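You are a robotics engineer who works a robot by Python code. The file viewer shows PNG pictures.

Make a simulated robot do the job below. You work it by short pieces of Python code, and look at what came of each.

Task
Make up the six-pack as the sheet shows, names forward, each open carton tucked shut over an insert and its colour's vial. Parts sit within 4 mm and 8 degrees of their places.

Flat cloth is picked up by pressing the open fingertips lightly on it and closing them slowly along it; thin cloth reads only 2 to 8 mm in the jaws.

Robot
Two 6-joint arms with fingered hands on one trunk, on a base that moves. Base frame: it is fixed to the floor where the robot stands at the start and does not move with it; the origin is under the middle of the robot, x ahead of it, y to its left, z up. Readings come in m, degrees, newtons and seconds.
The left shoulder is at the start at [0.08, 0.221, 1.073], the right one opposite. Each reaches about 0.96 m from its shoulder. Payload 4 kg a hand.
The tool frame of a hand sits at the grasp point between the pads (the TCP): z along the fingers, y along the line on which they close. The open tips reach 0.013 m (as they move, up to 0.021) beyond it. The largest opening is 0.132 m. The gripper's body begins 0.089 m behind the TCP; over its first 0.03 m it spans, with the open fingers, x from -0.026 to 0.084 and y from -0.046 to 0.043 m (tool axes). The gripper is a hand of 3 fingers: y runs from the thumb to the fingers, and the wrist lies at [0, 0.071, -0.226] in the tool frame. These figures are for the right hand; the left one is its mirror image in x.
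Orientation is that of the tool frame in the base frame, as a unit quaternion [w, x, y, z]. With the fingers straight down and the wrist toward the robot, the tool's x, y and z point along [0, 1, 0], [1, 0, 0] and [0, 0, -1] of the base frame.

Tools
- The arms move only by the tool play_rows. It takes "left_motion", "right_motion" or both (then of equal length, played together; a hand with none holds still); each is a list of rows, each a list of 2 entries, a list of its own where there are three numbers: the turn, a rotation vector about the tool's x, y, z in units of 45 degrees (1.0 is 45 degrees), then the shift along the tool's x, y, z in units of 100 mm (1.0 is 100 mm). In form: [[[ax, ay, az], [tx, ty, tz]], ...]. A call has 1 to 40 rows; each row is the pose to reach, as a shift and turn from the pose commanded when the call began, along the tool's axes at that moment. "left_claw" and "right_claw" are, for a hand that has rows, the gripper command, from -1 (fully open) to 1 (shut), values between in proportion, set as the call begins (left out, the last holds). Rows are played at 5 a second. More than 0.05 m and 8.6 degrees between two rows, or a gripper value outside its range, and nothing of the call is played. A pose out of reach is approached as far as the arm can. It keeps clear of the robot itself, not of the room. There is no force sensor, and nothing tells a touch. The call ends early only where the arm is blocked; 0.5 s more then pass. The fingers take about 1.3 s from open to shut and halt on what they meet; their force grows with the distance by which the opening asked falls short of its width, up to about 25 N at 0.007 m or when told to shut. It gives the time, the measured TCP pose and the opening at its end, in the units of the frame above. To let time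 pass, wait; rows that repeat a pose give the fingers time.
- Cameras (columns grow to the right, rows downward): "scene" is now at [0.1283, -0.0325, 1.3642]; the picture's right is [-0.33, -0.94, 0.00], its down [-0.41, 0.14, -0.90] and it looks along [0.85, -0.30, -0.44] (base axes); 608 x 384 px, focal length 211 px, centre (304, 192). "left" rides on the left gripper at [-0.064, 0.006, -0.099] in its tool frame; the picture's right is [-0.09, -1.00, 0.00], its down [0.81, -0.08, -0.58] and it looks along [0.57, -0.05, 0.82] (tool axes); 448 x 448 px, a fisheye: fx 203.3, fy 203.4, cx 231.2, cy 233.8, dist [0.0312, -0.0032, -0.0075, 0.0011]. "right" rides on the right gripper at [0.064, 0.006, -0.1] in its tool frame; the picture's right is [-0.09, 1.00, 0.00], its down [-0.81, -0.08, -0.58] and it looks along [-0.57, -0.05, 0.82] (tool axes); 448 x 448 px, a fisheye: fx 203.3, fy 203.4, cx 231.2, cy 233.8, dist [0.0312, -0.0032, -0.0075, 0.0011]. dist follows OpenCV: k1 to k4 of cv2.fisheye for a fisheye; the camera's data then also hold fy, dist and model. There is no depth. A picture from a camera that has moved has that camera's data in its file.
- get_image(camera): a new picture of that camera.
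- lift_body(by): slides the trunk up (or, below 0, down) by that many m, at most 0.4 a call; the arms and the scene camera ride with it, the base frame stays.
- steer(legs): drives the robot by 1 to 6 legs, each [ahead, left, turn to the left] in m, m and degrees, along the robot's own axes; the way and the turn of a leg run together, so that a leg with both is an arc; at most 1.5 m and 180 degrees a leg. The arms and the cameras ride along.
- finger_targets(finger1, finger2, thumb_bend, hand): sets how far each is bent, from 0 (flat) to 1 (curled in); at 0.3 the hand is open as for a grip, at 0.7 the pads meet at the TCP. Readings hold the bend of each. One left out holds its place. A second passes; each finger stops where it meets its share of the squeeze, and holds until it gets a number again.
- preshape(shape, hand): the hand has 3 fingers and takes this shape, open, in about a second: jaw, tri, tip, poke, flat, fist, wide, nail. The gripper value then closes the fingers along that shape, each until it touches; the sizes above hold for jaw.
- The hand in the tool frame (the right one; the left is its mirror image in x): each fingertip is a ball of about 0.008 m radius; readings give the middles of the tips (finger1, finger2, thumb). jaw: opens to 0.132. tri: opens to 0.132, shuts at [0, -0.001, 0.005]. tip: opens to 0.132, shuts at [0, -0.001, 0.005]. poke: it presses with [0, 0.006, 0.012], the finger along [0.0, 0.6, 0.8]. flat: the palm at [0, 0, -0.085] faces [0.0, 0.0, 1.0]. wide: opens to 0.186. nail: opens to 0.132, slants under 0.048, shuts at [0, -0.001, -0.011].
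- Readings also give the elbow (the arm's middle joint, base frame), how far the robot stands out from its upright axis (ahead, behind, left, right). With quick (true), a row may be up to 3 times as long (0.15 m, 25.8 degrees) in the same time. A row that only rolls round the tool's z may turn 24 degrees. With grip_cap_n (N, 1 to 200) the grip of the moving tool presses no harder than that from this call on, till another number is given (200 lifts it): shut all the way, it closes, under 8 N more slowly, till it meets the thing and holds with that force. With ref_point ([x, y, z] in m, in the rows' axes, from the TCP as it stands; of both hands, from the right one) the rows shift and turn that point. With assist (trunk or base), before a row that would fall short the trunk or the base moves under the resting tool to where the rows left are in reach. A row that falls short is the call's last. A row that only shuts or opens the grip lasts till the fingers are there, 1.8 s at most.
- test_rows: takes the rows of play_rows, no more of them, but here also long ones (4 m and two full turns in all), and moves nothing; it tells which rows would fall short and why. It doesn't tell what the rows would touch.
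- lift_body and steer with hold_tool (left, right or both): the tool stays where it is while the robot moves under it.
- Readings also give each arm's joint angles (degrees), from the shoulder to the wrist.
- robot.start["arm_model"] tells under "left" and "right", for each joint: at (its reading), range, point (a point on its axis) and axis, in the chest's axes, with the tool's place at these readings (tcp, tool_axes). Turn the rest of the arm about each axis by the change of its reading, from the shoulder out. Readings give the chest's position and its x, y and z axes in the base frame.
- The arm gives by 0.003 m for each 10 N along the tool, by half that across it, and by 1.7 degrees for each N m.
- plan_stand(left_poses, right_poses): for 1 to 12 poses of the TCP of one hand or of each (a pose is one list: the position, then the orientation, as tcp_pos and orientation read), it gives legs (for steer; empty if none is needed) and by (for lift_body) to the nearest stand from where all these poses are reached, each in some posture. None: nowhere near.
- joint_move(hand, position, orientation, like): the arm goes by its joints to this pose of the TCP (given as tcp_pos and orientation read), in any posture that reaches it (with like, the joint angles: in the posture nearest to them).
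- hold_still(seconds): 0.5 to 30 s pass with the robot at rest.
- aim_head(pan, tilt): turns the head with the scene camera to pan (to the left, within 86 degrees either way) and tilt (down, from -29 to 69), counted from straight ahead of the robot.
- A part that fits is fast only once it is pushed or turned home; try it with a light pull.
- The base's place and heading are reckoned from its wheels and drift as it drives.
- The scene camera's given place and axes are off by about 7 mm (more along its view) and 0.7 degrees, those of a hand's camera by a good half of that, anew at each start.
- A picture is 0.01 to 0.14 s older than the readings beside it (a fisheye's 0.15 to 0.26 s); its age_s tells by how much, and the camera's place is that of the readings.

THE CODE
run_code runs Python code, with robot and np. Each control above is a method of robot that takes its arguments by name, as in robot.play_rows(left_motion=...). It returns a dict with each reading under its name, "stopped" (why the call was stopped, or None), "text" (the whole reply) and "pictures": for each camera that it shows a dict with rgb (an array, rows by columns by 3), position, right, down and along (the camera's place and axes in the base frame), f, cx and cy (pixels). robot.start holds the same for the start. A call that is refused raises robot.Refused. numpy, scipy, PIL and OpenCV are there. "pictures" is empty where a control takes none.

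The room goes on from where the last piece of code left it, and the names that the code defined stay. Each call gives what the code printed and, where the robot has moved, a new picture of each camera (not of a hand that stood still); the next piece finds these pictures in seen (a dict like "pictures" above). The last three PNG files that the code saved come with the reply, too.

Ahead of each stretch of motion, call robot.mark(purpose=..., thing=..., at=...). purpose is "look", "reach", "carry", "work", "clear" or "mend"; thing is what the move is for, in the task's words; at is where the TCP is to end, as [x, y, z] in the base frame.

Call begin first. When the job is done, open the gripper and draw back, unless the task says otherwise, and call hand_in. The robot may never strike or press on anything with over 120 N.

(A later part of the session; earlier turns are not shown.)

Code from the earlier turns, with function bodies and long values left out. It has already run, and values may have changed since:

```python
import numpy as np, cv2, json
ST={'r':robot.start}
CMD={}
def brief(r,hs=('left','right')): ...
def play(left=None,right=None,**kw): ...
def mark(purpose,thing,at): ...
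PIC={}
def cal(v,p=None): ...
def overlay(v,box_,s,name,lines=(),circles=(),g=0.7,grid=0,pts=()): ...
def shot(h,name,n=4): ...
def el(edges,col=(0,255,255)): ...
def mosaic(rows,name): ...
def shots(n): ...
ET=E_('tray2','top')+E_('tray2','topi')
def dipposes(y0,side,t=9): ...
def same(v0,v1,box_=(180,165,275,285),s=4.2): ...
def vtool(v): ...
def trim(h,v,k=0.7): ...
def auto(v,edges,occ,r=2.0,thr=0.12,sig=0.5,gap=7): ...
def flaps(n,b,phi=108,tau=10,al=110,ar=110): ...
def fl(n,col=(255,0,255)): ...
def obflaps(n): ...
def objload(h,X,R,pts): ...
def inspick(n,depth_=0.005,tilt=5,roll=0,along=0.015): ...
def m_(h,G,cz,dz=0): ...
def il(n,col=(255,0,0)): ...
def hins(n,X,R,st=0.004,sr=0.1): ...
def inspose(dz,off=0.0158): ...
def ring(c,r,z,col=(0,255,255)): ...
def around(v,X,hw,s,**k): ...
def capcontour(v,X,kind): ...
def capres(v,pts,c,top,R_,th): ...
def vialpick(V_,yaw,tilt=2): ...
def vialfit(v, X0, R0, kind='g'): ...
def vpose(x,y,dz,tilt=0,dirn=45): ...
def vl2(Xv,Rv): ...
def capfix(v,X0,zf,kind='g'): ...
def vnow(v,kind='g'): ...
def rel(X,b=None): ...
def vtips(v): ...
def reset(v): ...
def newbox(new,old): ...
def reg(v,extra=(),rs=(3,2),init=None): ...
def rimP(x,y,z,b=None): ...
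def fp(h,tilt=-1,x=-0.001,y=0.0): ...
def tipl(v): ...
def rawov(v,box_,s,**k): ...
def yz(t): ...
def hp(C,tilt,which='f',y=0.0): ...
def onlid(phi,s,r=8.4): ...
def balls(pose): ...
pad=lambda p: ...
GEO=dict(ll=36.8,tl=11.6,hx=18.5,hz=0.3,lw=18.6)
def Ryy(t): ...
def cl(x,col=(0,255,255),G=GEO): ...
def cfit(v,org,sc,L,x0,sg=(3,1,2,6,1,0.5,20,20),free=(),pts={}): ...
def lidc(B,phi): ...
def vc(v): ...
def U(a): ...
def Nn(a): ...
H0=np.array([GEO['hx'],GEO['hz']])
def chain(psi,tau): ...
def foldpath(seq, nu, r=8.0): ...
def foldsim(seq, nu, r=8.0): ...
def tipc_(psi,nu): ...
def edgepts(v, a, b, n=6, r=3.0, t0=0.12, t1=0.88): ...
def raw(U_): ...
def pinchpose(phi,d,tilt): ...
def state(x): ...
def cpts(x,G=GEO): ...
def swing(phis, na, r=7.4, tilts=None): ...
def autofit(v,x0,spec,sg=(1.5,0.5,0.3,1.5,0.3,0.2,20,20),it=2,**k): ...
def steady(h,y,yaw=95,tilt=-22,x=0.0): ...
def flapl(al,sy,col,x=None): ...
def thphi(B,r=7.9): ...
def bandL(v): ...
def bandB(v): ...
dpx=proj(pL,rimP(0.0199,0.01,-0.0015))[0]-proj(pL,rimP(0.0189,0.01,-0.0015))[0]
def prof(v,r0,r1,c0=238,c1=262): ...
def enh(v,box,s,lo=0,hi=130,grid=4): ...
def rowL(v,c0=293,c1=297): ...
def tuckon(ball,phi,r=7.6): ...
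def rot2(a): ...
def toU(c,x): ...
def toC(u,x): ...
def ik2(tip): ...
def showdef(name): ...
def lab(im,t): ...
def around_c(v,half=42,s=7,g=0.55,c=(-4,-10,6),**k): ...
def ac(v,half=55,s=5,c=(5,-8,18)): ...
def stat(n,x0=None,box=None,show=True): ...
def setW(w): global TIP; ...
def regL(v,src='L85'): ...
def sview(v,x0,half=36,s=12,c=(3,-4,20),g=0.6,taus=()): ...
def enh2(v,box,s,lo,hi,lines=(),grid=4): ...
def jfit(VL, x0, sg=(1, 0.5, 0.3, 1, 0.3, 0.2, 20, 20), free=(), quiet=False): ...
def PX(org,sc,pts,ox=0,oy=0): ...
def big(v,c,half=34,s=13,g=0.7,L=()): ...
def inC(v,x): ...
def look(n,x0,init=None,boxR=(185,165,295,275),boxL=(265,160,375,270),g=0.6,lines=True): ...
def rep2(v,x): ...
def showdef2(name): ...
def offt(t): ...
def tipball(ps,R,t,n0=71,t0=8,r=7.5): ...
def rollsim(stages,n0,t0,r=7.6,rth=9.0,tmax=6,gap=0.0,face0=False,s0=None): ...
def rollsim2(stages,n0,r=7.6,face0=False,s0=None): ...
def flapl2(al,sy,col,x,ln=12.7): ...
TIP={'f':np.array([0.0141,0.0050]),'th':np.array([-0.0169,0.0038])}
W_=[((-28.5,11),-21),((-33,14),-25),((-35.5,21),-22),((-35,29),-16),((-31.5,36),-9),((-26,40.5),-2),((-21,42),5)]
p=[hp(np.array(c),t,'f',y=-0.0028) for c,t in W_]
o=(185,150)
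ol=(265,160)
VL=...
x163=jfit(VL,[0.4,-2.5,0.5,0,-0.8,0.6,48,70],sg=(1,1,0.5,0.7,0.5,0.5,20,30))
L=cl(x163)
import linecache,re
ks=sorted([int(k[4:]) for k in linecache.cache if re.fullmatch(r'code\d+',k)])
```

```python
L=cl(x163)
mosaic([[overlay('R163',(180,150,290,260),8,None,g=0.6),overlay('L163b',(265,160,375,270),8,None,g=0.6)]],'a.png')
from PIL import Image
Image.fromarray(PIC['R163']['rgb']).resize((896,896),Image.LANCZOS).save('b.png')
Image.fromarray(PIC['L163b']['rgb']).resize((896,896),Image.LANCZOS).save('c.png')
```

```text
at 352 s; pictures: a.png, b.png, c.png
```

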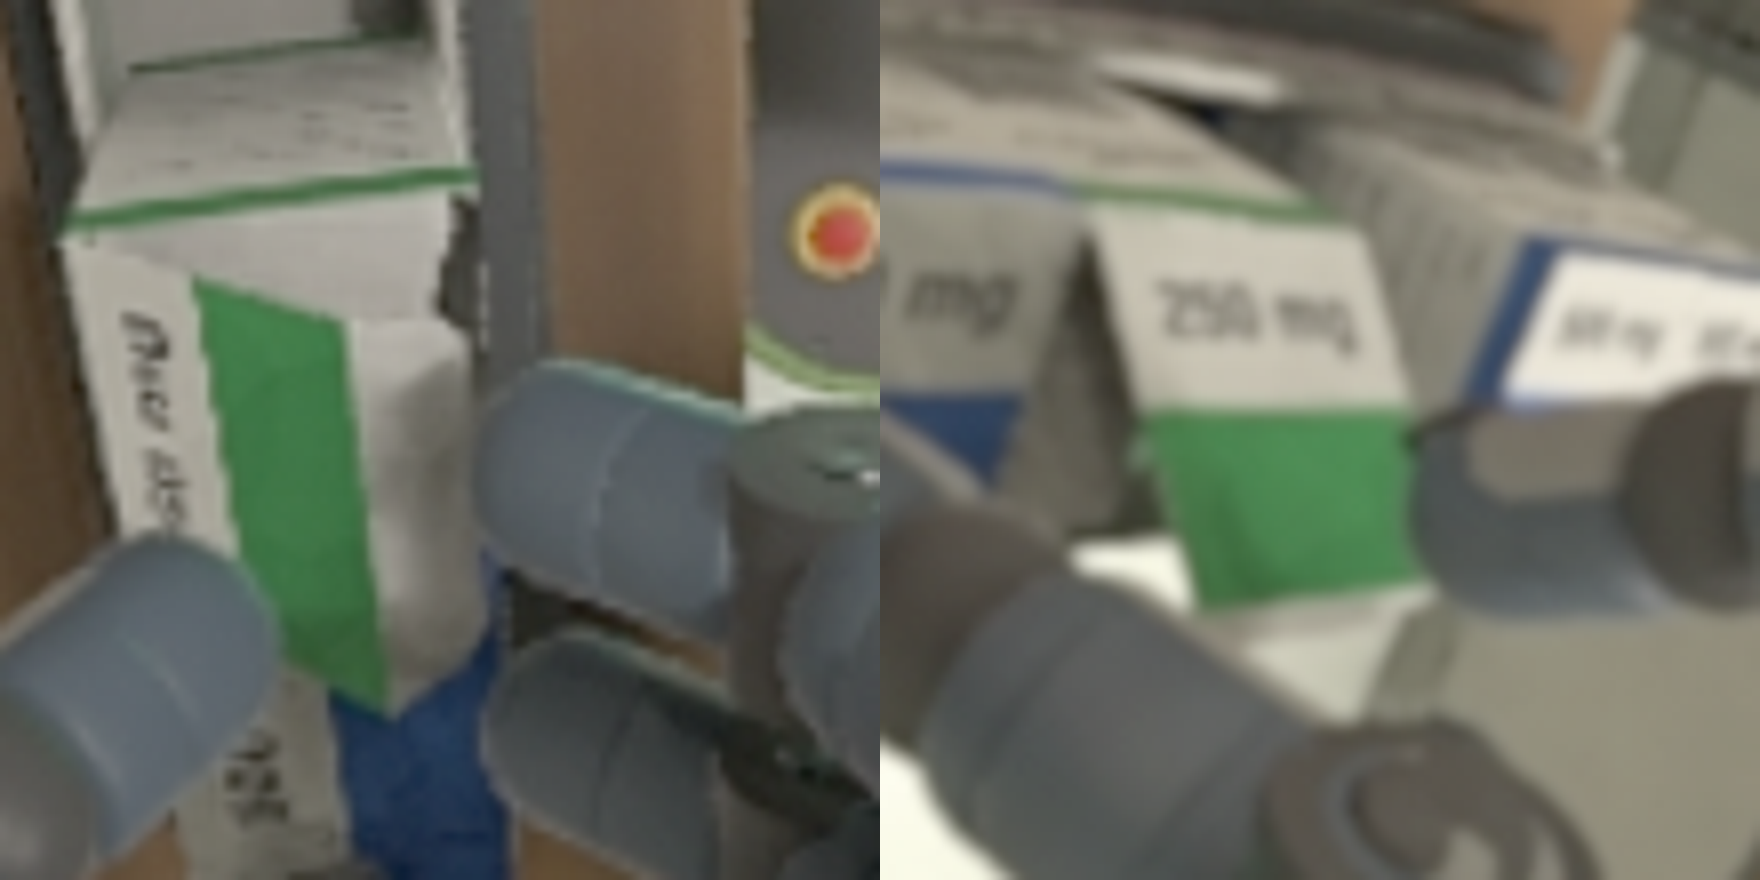

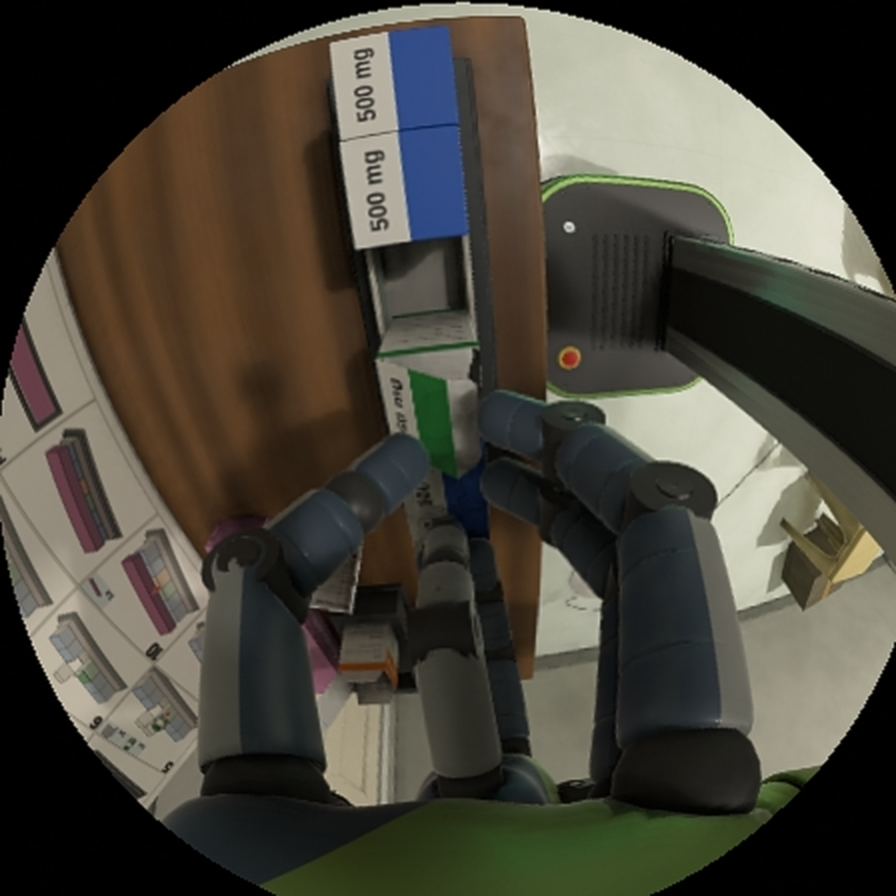

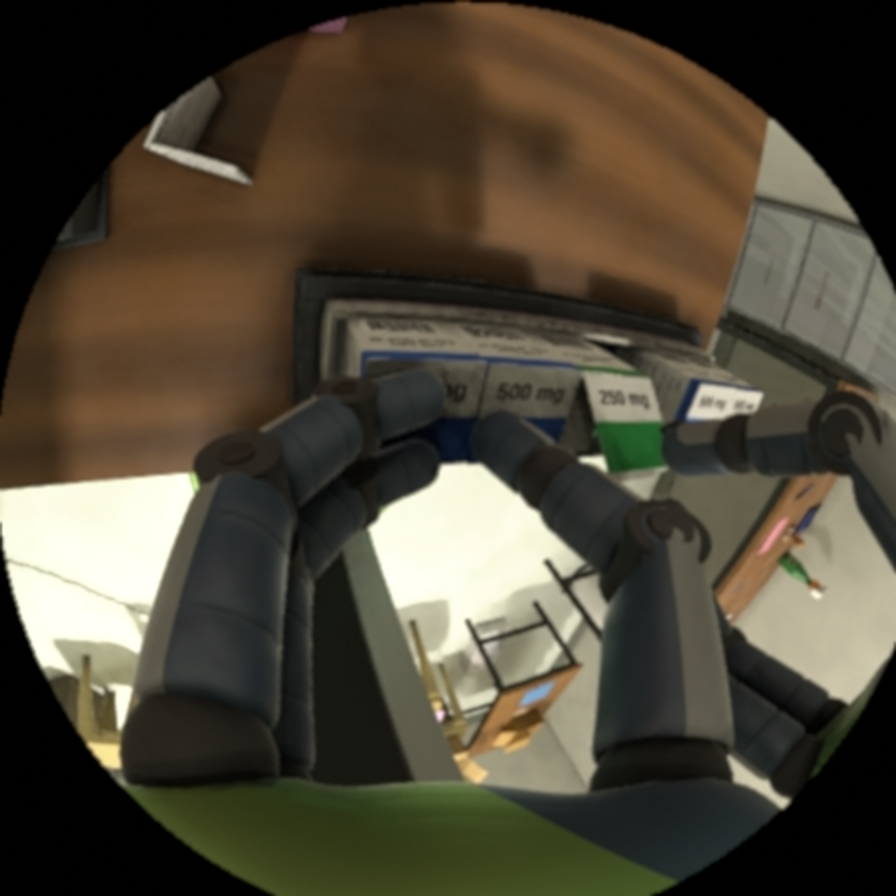

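```python
W_=[((-26,36),0),((-30,27),-6),((-31,19),-11),((-30.5,13),-14.5),((-30,9.5),-16.5),((-29.8,7.4),-17)]
p=[hp(np.array(c),t,'f',y=-0.0026) for c,t in W_]
for q in p:
    f,t=balls(q); ph=min(49.5,thphi(t,9.0)); E=H0+36.8*U(ph); g_=ph-86
    print(f,t,round(ph,1),'along/normal',np.round([(f-E)@U(g_),(f-E)@Nn(g_)],1))
mark('work','green carton lid',p[-1][0])
r=play(right=p)
def look(n,x0,init=None,boxR=(185,165,295,275),boxL=(265,160,375,270),g=0.6,lines=True):
    v='R%d'%n; shots(n); reg(v,init=init,rs=(3,2,1.5)); regL('L%d'%n,'L163b'); r=ST['r']
    print(rel(vtips(v)).tolist(),r['right_fingertips'],r['right_bend'],'dx',round((bandL('L%d'%n)-bandL('L163b'))/dpx[1],2))
    L=cl(x0) if lines else []
    a=overlay(v,boxR,8,None,lines=L,g=g,grid=10); b=overlay('L%d'%n,boxL,8,None,g=g,lines=L,grid=10)
    mosaic([[a,b],[overlay(v,boxR,8,None,g=g),overlay('L%d'%n,boxL,8,None,g=g)]],'a.png')
look(164,[0,-2.2,0.7,0,-0.5,0.5,21,86],'R162',boxR=(185,160,295,270))
```

```text
[-26.  36.] [ 5.  37.2] 49.5 along/normal [12.  18.5]
[-30.  27.] [ 0.7 31.4] 45.7 along/normal [17.1 15. ]
[-31.  19.] [-0.8 26.1] 37.0 along/normal [15.8 12.9]
[-30.5  13. ] [-0.8 21.9] 30.1 along/normal [14.4 11. ]
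[-30.    9.5] [-0.6 19.5] 25.7 along/normal [13.5 10. ]
[-29.8   7.4] [-0.5 17.6] 21.8 along/normal [12.1  9.9]
t 354.1 stopped None chest [0.2776, -0.0047, 1.4716]
  right [ 0.3893 -0.0997  0.9128] err mm [-1.7  0.8  1.7] deg 0.4 w 0.0187 q [-35.1, -25.9, 0.0, 120.7, -39.1, -50.5, -131.5]
R164 t0=-1.1(0.2) r0=0.1(0.1) t1=-0.5(0.3) r1=0.1(0.1) t2=0.8(0.1) r2=0.0(0.1)
[[-28.0, -13.6, 7.6], [-27.6, 10.4, 7.9], [1.7, -1.4, 17.7]] [[0.012, 0.0144, 0.0055], [-0.012, 0.0141, 0.0052], [-0.0005, -0.0169, 0.0045]] [0.66, 0.66, 0.65] dx -0.06
at 354 s; pictures: scene, right, a.png
```

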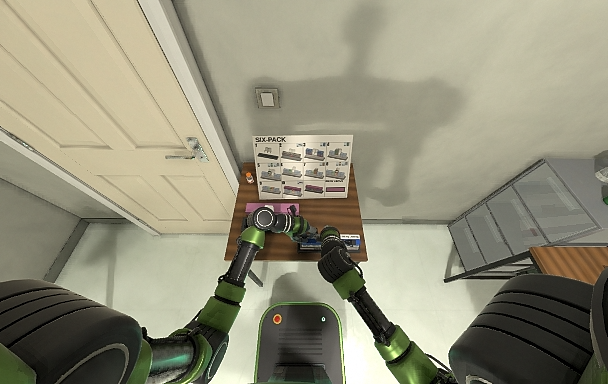

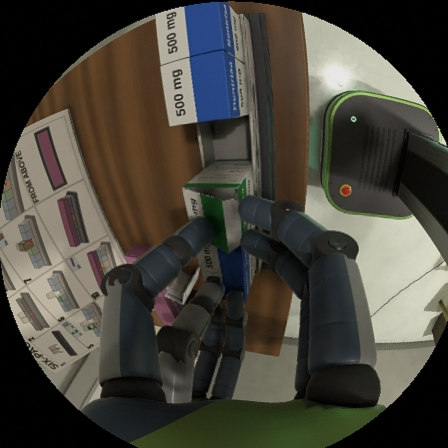

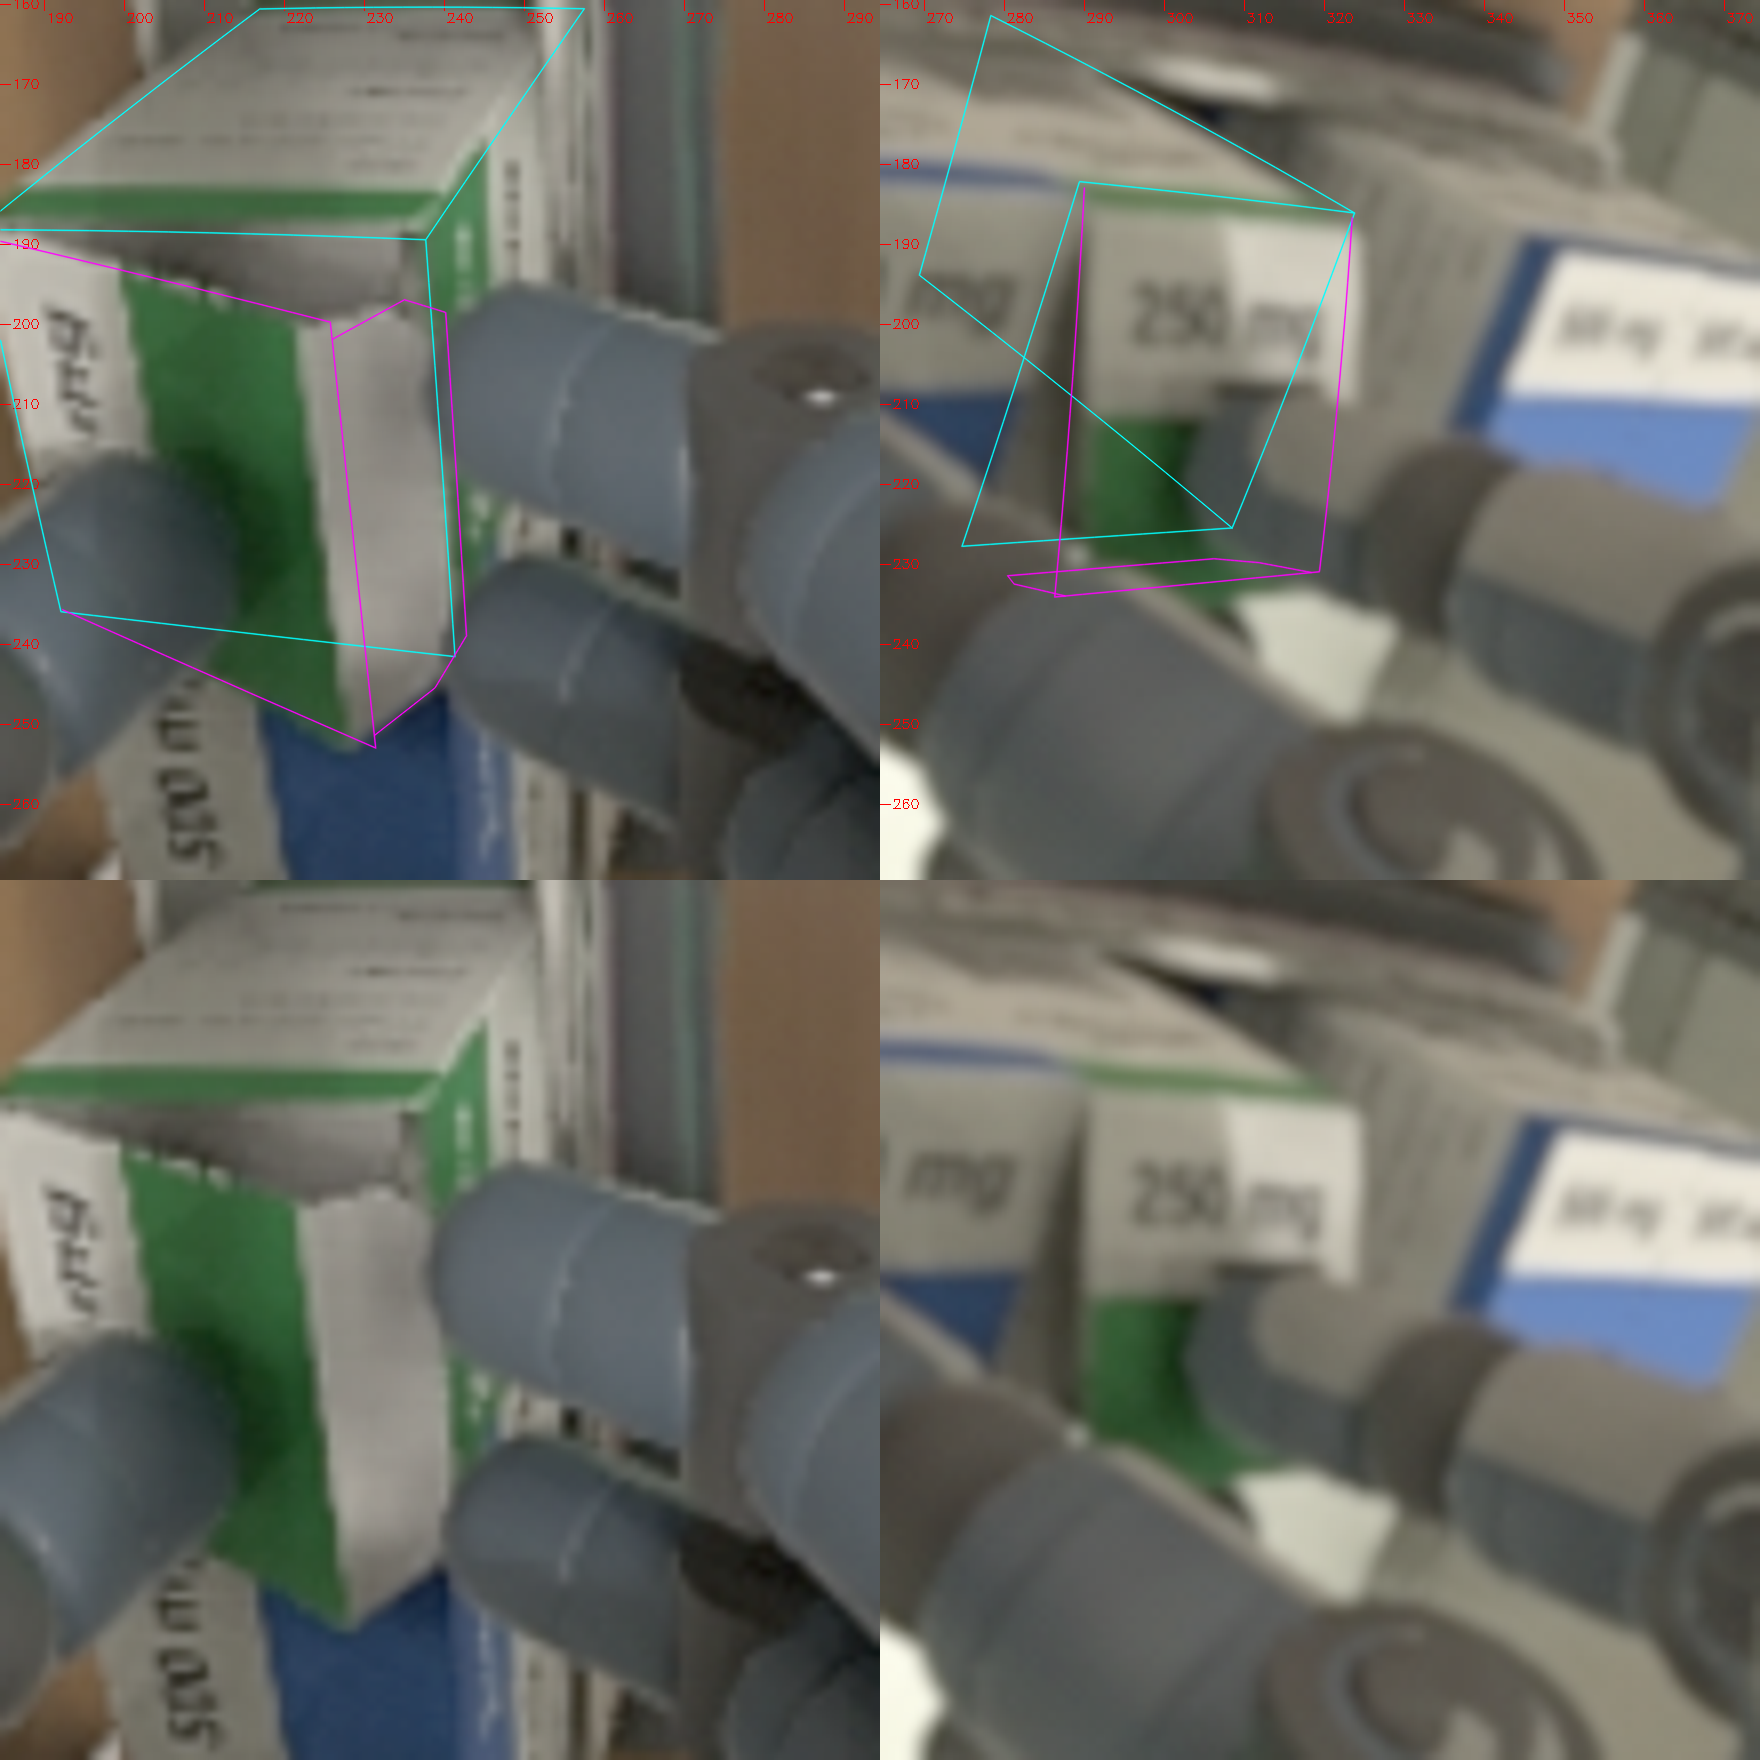

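```python
o=(185,160); ol=(265,160)
VL={'R164':{'BRT-FRT':PX(o,8,[(60,217),(230,218),(400,219)]),'eL-eR':PX(o,8,[(298,335),(316,520),(338,710)]),'hR-eR':PX(o,8,[(60,252),(180,288),(285,322)]),'FRT-FLT':PX(o,8,[(421,235),(424,315)]),'hL-eL':PX(o,8,[(225,682),(325,742)]),'FRT-FRB':PX(o,8,[(445,185),(480,140)])},
    'L164':{'eL-eR':PX(ol,8,[(1215,603),(1290,595)],880),'hL-eL':PX(ol,8,[(1093,240),(1092,400),(1091,520)],880),'hR-hL':PX(ol,8,[(1130,207),(1330,228)],880),'hR-eR':PX(ol,8,[(1362,250),(1360,380)],880)}}
x164=jfit(VL,[0,-2.5,0.7,0,-0.5,0.5,23,86],sg=(1,1,0.7,1,0.5,0.5,20,3)); rep2('R164',x164)
L=cl(x164)
mosaic([[enh2('R164',(210,175,270,260),14,30,190,None,None) if False else overlay('R164',(210,180,265,260),14,None,g=0.6,grid=10),overlay('R164',(210,180,265,260),14,None,lines=L,g=0.6,circles=vc('R164'))]],'a.png')
```

```text
dx=-0.5(0.2) dy=-3.7(0.2) dz=1.3(0.3) pitch=0.4(0.7) yaw=0.4(0.4) roll=-0.0(0.4) phi=26.0(0.7) tau=86.0(3.0) {'R164:eL-eR': [0.5, -0.5, -1.1], 'R164:FRT-FLT': [0.5, 1.0], 'L164:hR-hL': [-0.7, -1.1]}
balls [[-27.5, -9.8, 6.1], [-27.1, 14.2, 6.5], [2.2, 2.3, 16.5]] E [-14.6  16.5] tip [-20.5   6.2] psi 8.7 tipdist [np.float64(7.0), np.float64(6.6)] along/normal [[15.4, 6.0], [14.9, 5.9]] thumb n 7.4
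at 354 s; pictures: a.png
```

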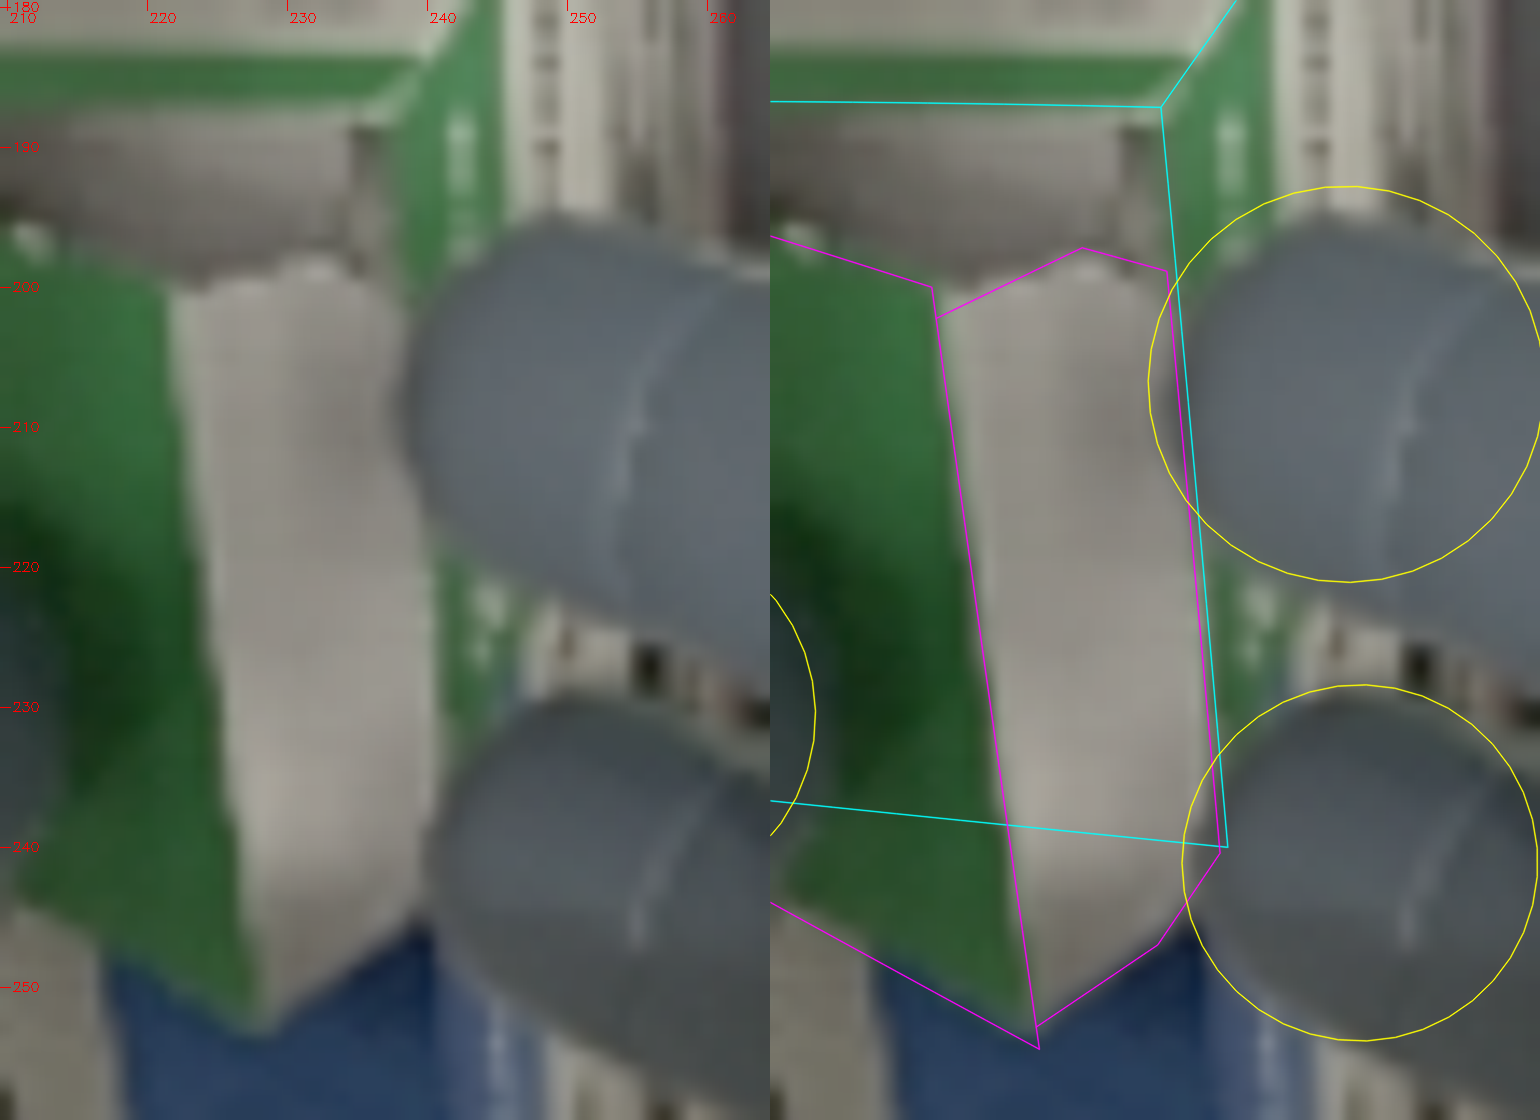

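```python
mark('work','green carton tuck flap',CMD['right'][0])
r=robot.finger_targets(finger1=0.669,finger2=0.669,thumb_bend=0.663,hand='right'); ST['r']=r; brief(r,['right'])
def zoom(n,x=None,box=(210,180,265,260),prev=None):
    v='R%d'%n
    ims=[overlay(v,box,11,None,g=0.6,grid=10)]
    if prev: ims=[overlay('R%d'%prev,box,11,None,g=0.6,grid=10)]+ims
    if x is not None: ims.append(overlay(v,box,11,None,lines=cl(x),g=0.6,circles=vc(v)))
    mosaic([ims],'b.png')
look(165,[-0.5,-3.7,1.3,0.4,0.4,0,23,92],'R164',boxR=(185,160,295,270)); zoom(165,[-0.5,-3.7,1.3,0.4,0.4,0,23,92],prev=164)
```

```text
t 355.1 stopped None chest [0.2775, -0.0048, 1.4716]
  right [ 0.3898 -0.0999  0.913 ] err mm [-1.3  0.6  1.9] deg 0.2 w 0.0171 q [-35.0, -25.9, 0.0, 120.7, -39.1, -50.4, -131.6]
R165 t0=-1.2(0.2) r0=0.2(0.1) t1=-0.2(0.3) r1=0.4(0.1) t2=0.5(0.2) r2=-0.1(0.1)
[[-28.3, -13.6, 8.0], [-28.7, 10.4, 7.9], [0.5, -2.0, 18.8]] [[0.012, 0.0144, 0.0055], [-0.012, 0.0149, 0.0054], [0.0003, -0.0162, 0.0035]] [0.66, 0.66, 0.66] dx -0.04
at 355 s; pictures: scene, a.png, b.png
```

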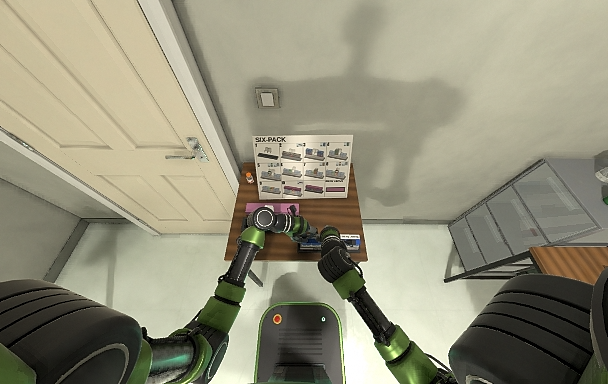

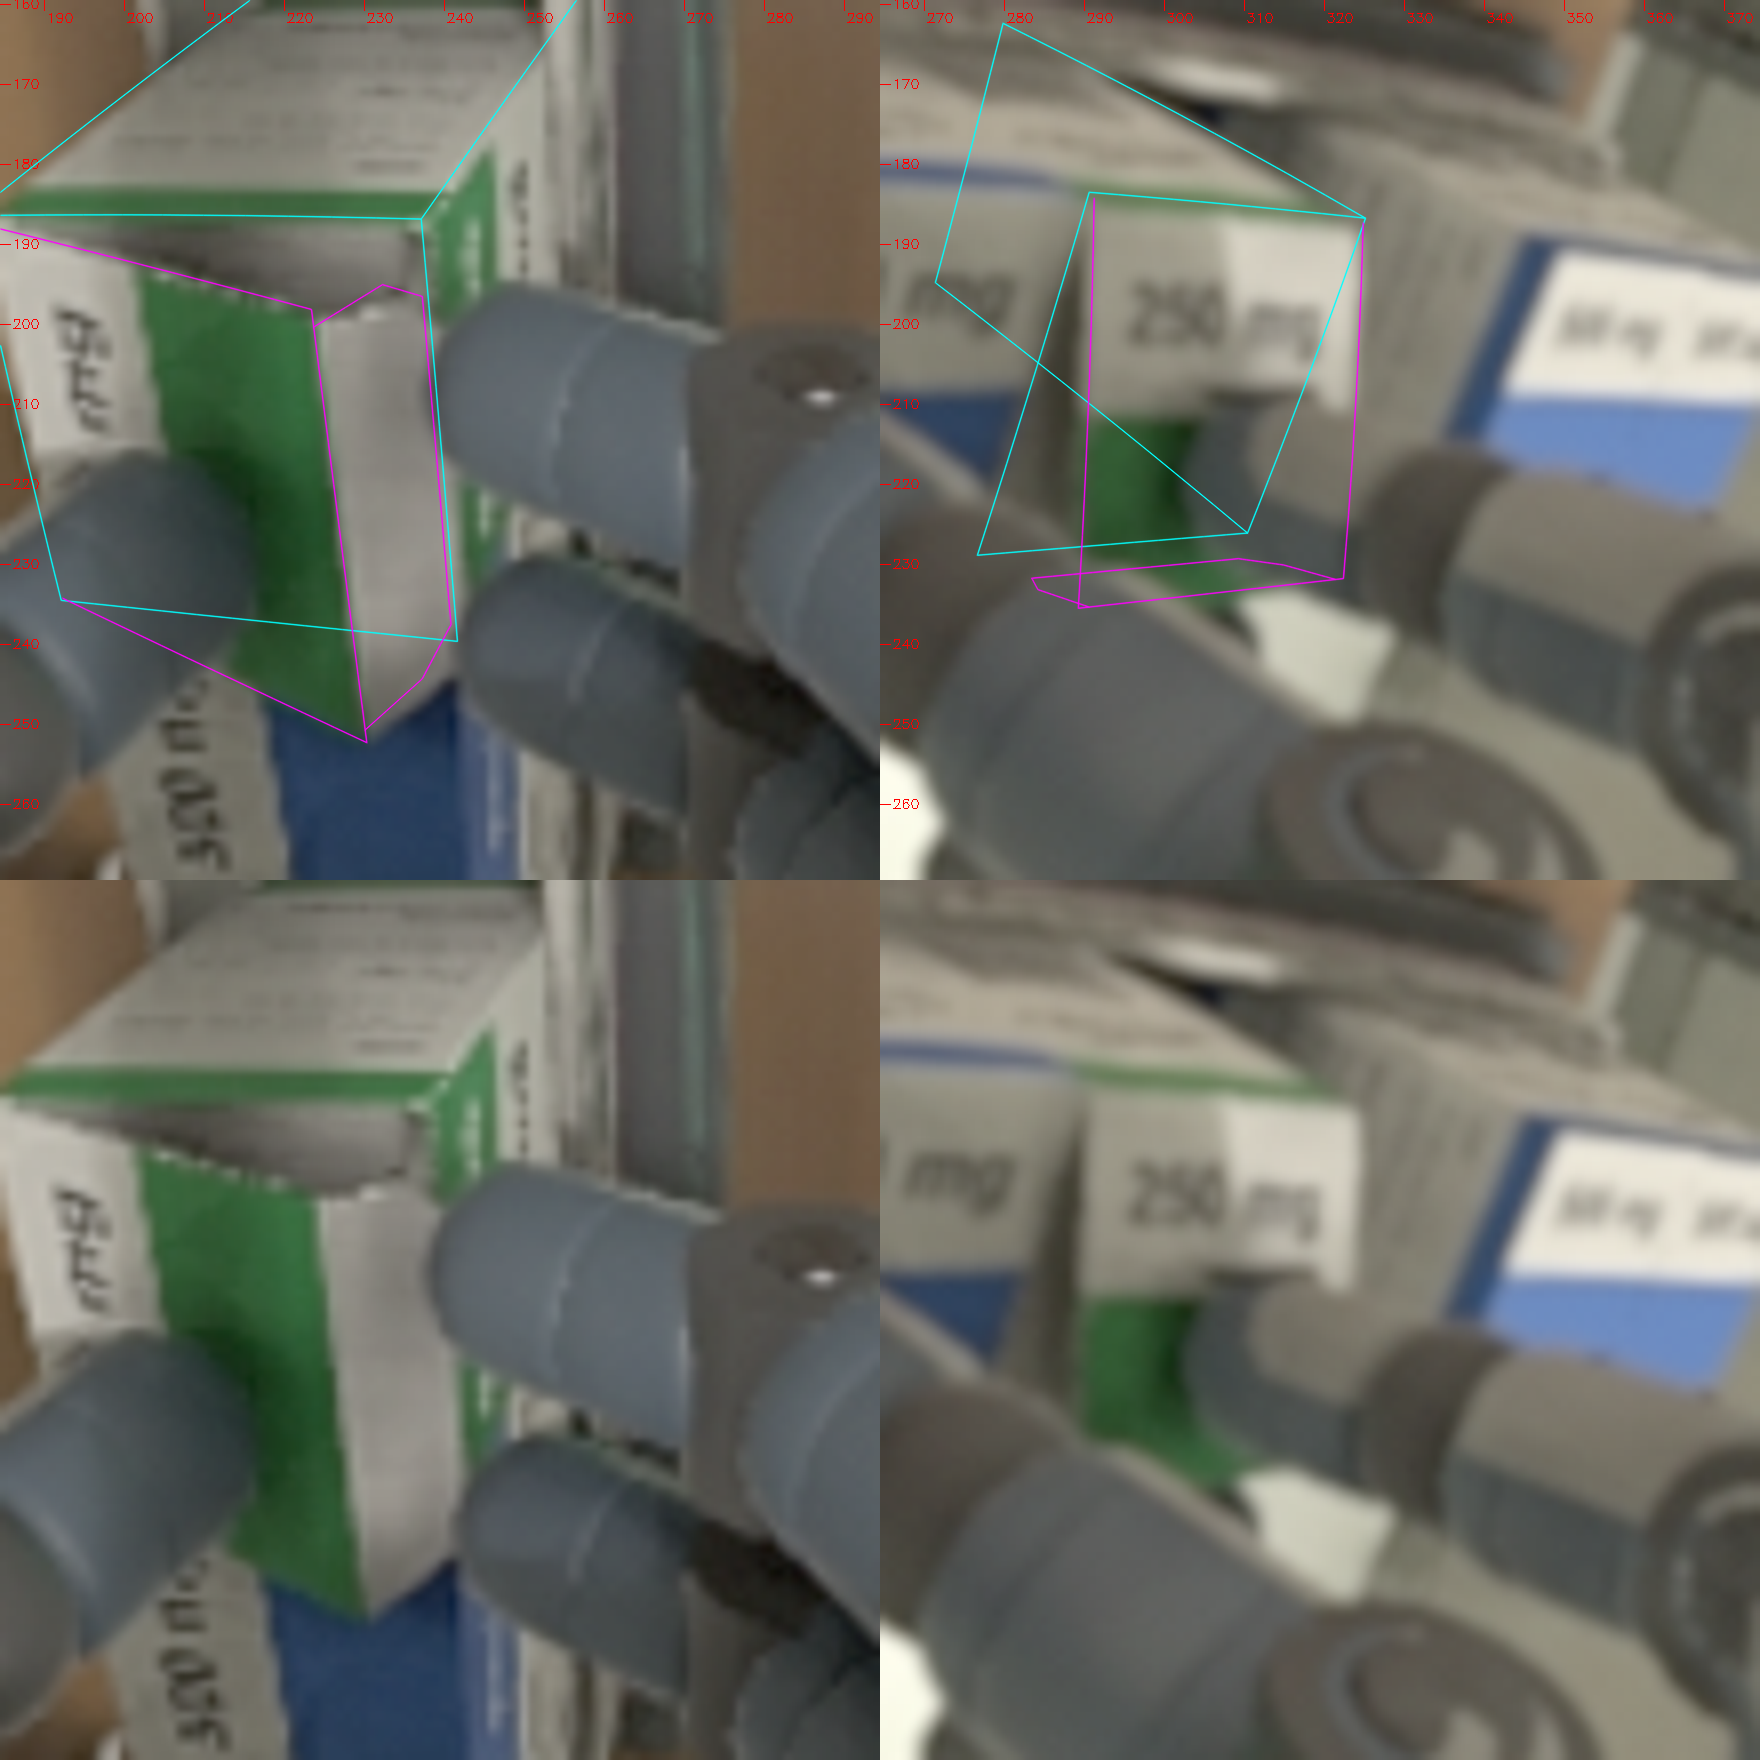

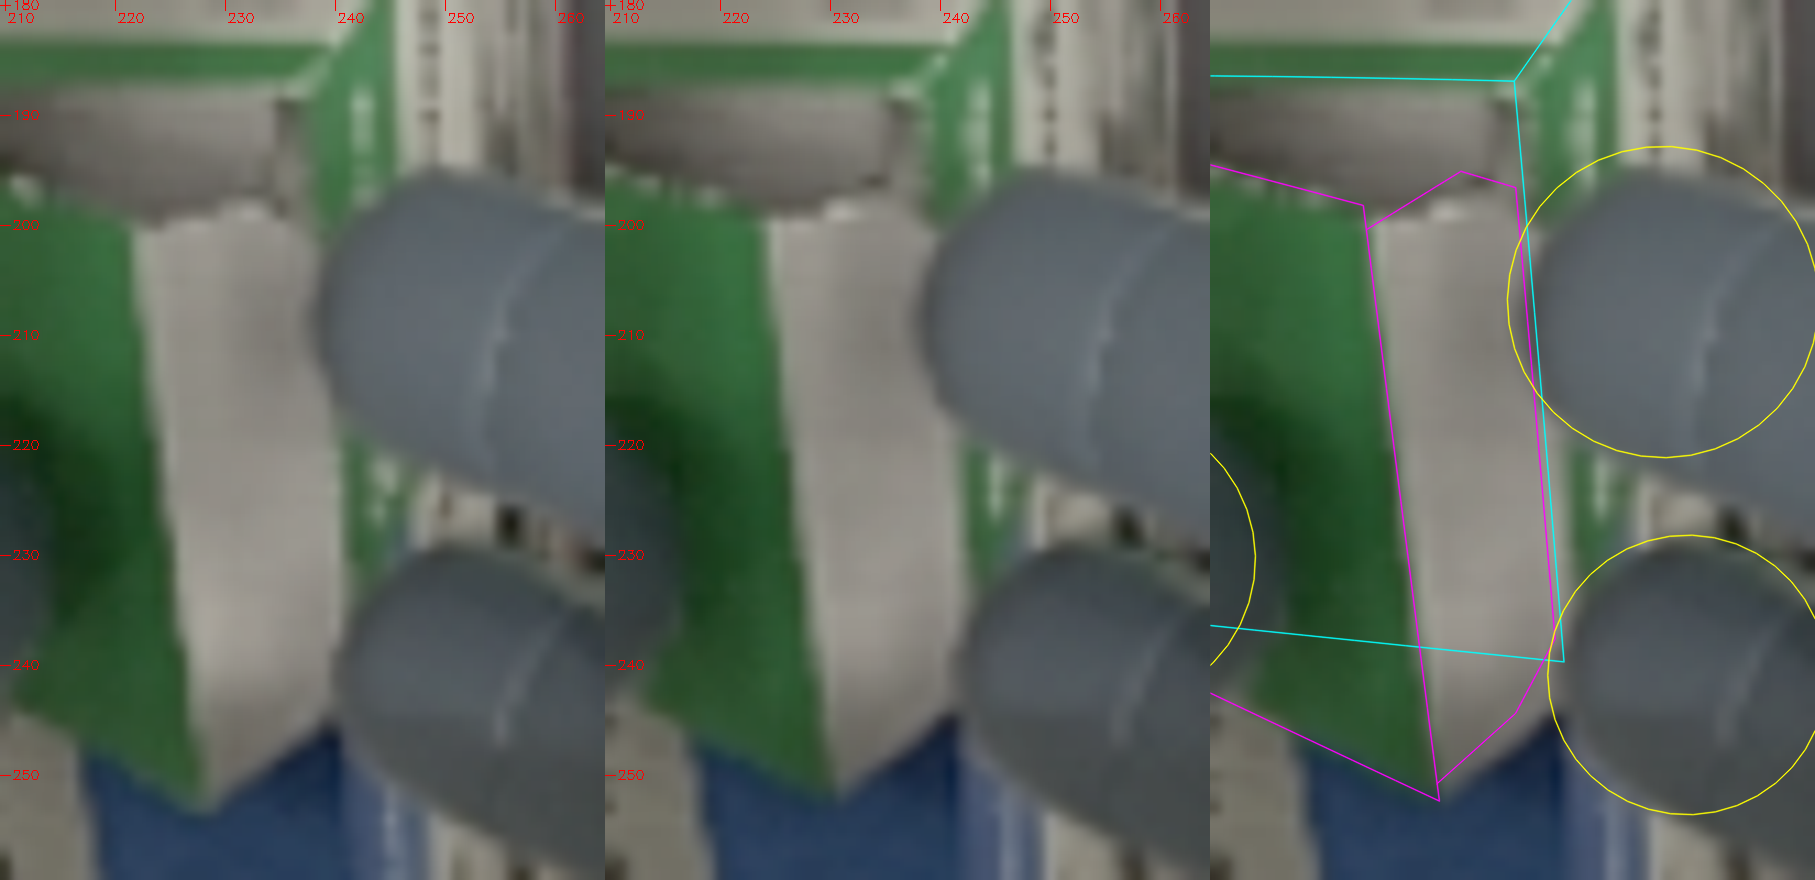

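```python
print(r['text'][:900])
mark('work','green carton tuck flap',CMD['right'][0])
r=robot.finger_targets(finger1=0.670,finger2=0.670,hand='right'); ST['r']=r; brief(r,['right'])
look(166,[-0.5,-3.2,1.0,0.4,0.4,0,22,92],'R165',boxR=(185,160,295,270)); zoom(166,[-0.5,-3.2,1.0,0.4,0.4,0,22,92],prev=165)
```

```text
time: 355.1
left_tcp_pos: [0.6457, -0.1767, 0.9124]
left_orientation: [-0.027, 0.138, 0.972, -0.19]
left_width: 0.0076
left_shape: jaw
left_bend: [0.67, 0.68, 0.68]
left_fingertips: [[-0.012, 0.0121, 0.0048], [0.0125, 0.0113, 0.0049], [-0.0004, -0.0123, 0.0039]]
left_joint angles: [-17.7, -8.1, 0.0, 104.5, 58.5, -73.3, 106.6]
left_elbow: [0.4206, 0.182, 1.0935]
right_tcp_pos: [0.6049, -0.2351, 0.913]
right_orientation: [0.084, -0.558, 0.816, -0.122]
right_width: 0.0171
right_shape: fingers
right_bend: [0.66, 0.66, 0.66]
right_fingertips: [[0.012, 0.0144, 0.0055], [-0.012, 0.0149, 0.0054], [0.0003, -0.0162, 0.0035]]
right_joint angles: [-35.0, -25.9, 0.0, 120.7, -39.1, -50.4, -131.6]
right_elbow: [0.1491, -0.2692, 1.1164]
trunk travel left (down, up): [-0.723, 0.117]
robot x, y, heading: [0.2772, -0.002, -21.1]
stands out: [0.492, 0.29, 0.311, 0.369]
chest position: [0.2775, -0.0048, 1.47
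t 356.0 stopped None chest [0.2775, -0.0048, 1.4716]
  right [ 0.3898 -0.0999  0.913 ] err mm [-1.3  0.6  1.9] deg 0.2 w 0.0166 q [-35.0, -25.9, 0.0, 120.7, -39.1, -50.4, -131.6]
R166 t0=-0.9(0.2) r0=0.2(0.1) t1=-0.3(0.3) r1=0.5(0.1) t2=0.5(0.2) r2=-0.3(0.1)
[[-27.0, -14.1, 7.7], [-27.3, 9.7, 7.7], [-0.0, -2.0, 18.7]] [[0.0124, 0.0128, 0.0062], [-0.0114, 0.0131, 0.006], [0.0003, -0.0162, 0.0035]] [0.67, 0.67, 0.66] dx -0.08
at 356 s; pictures: scene, a.png, b.png
```

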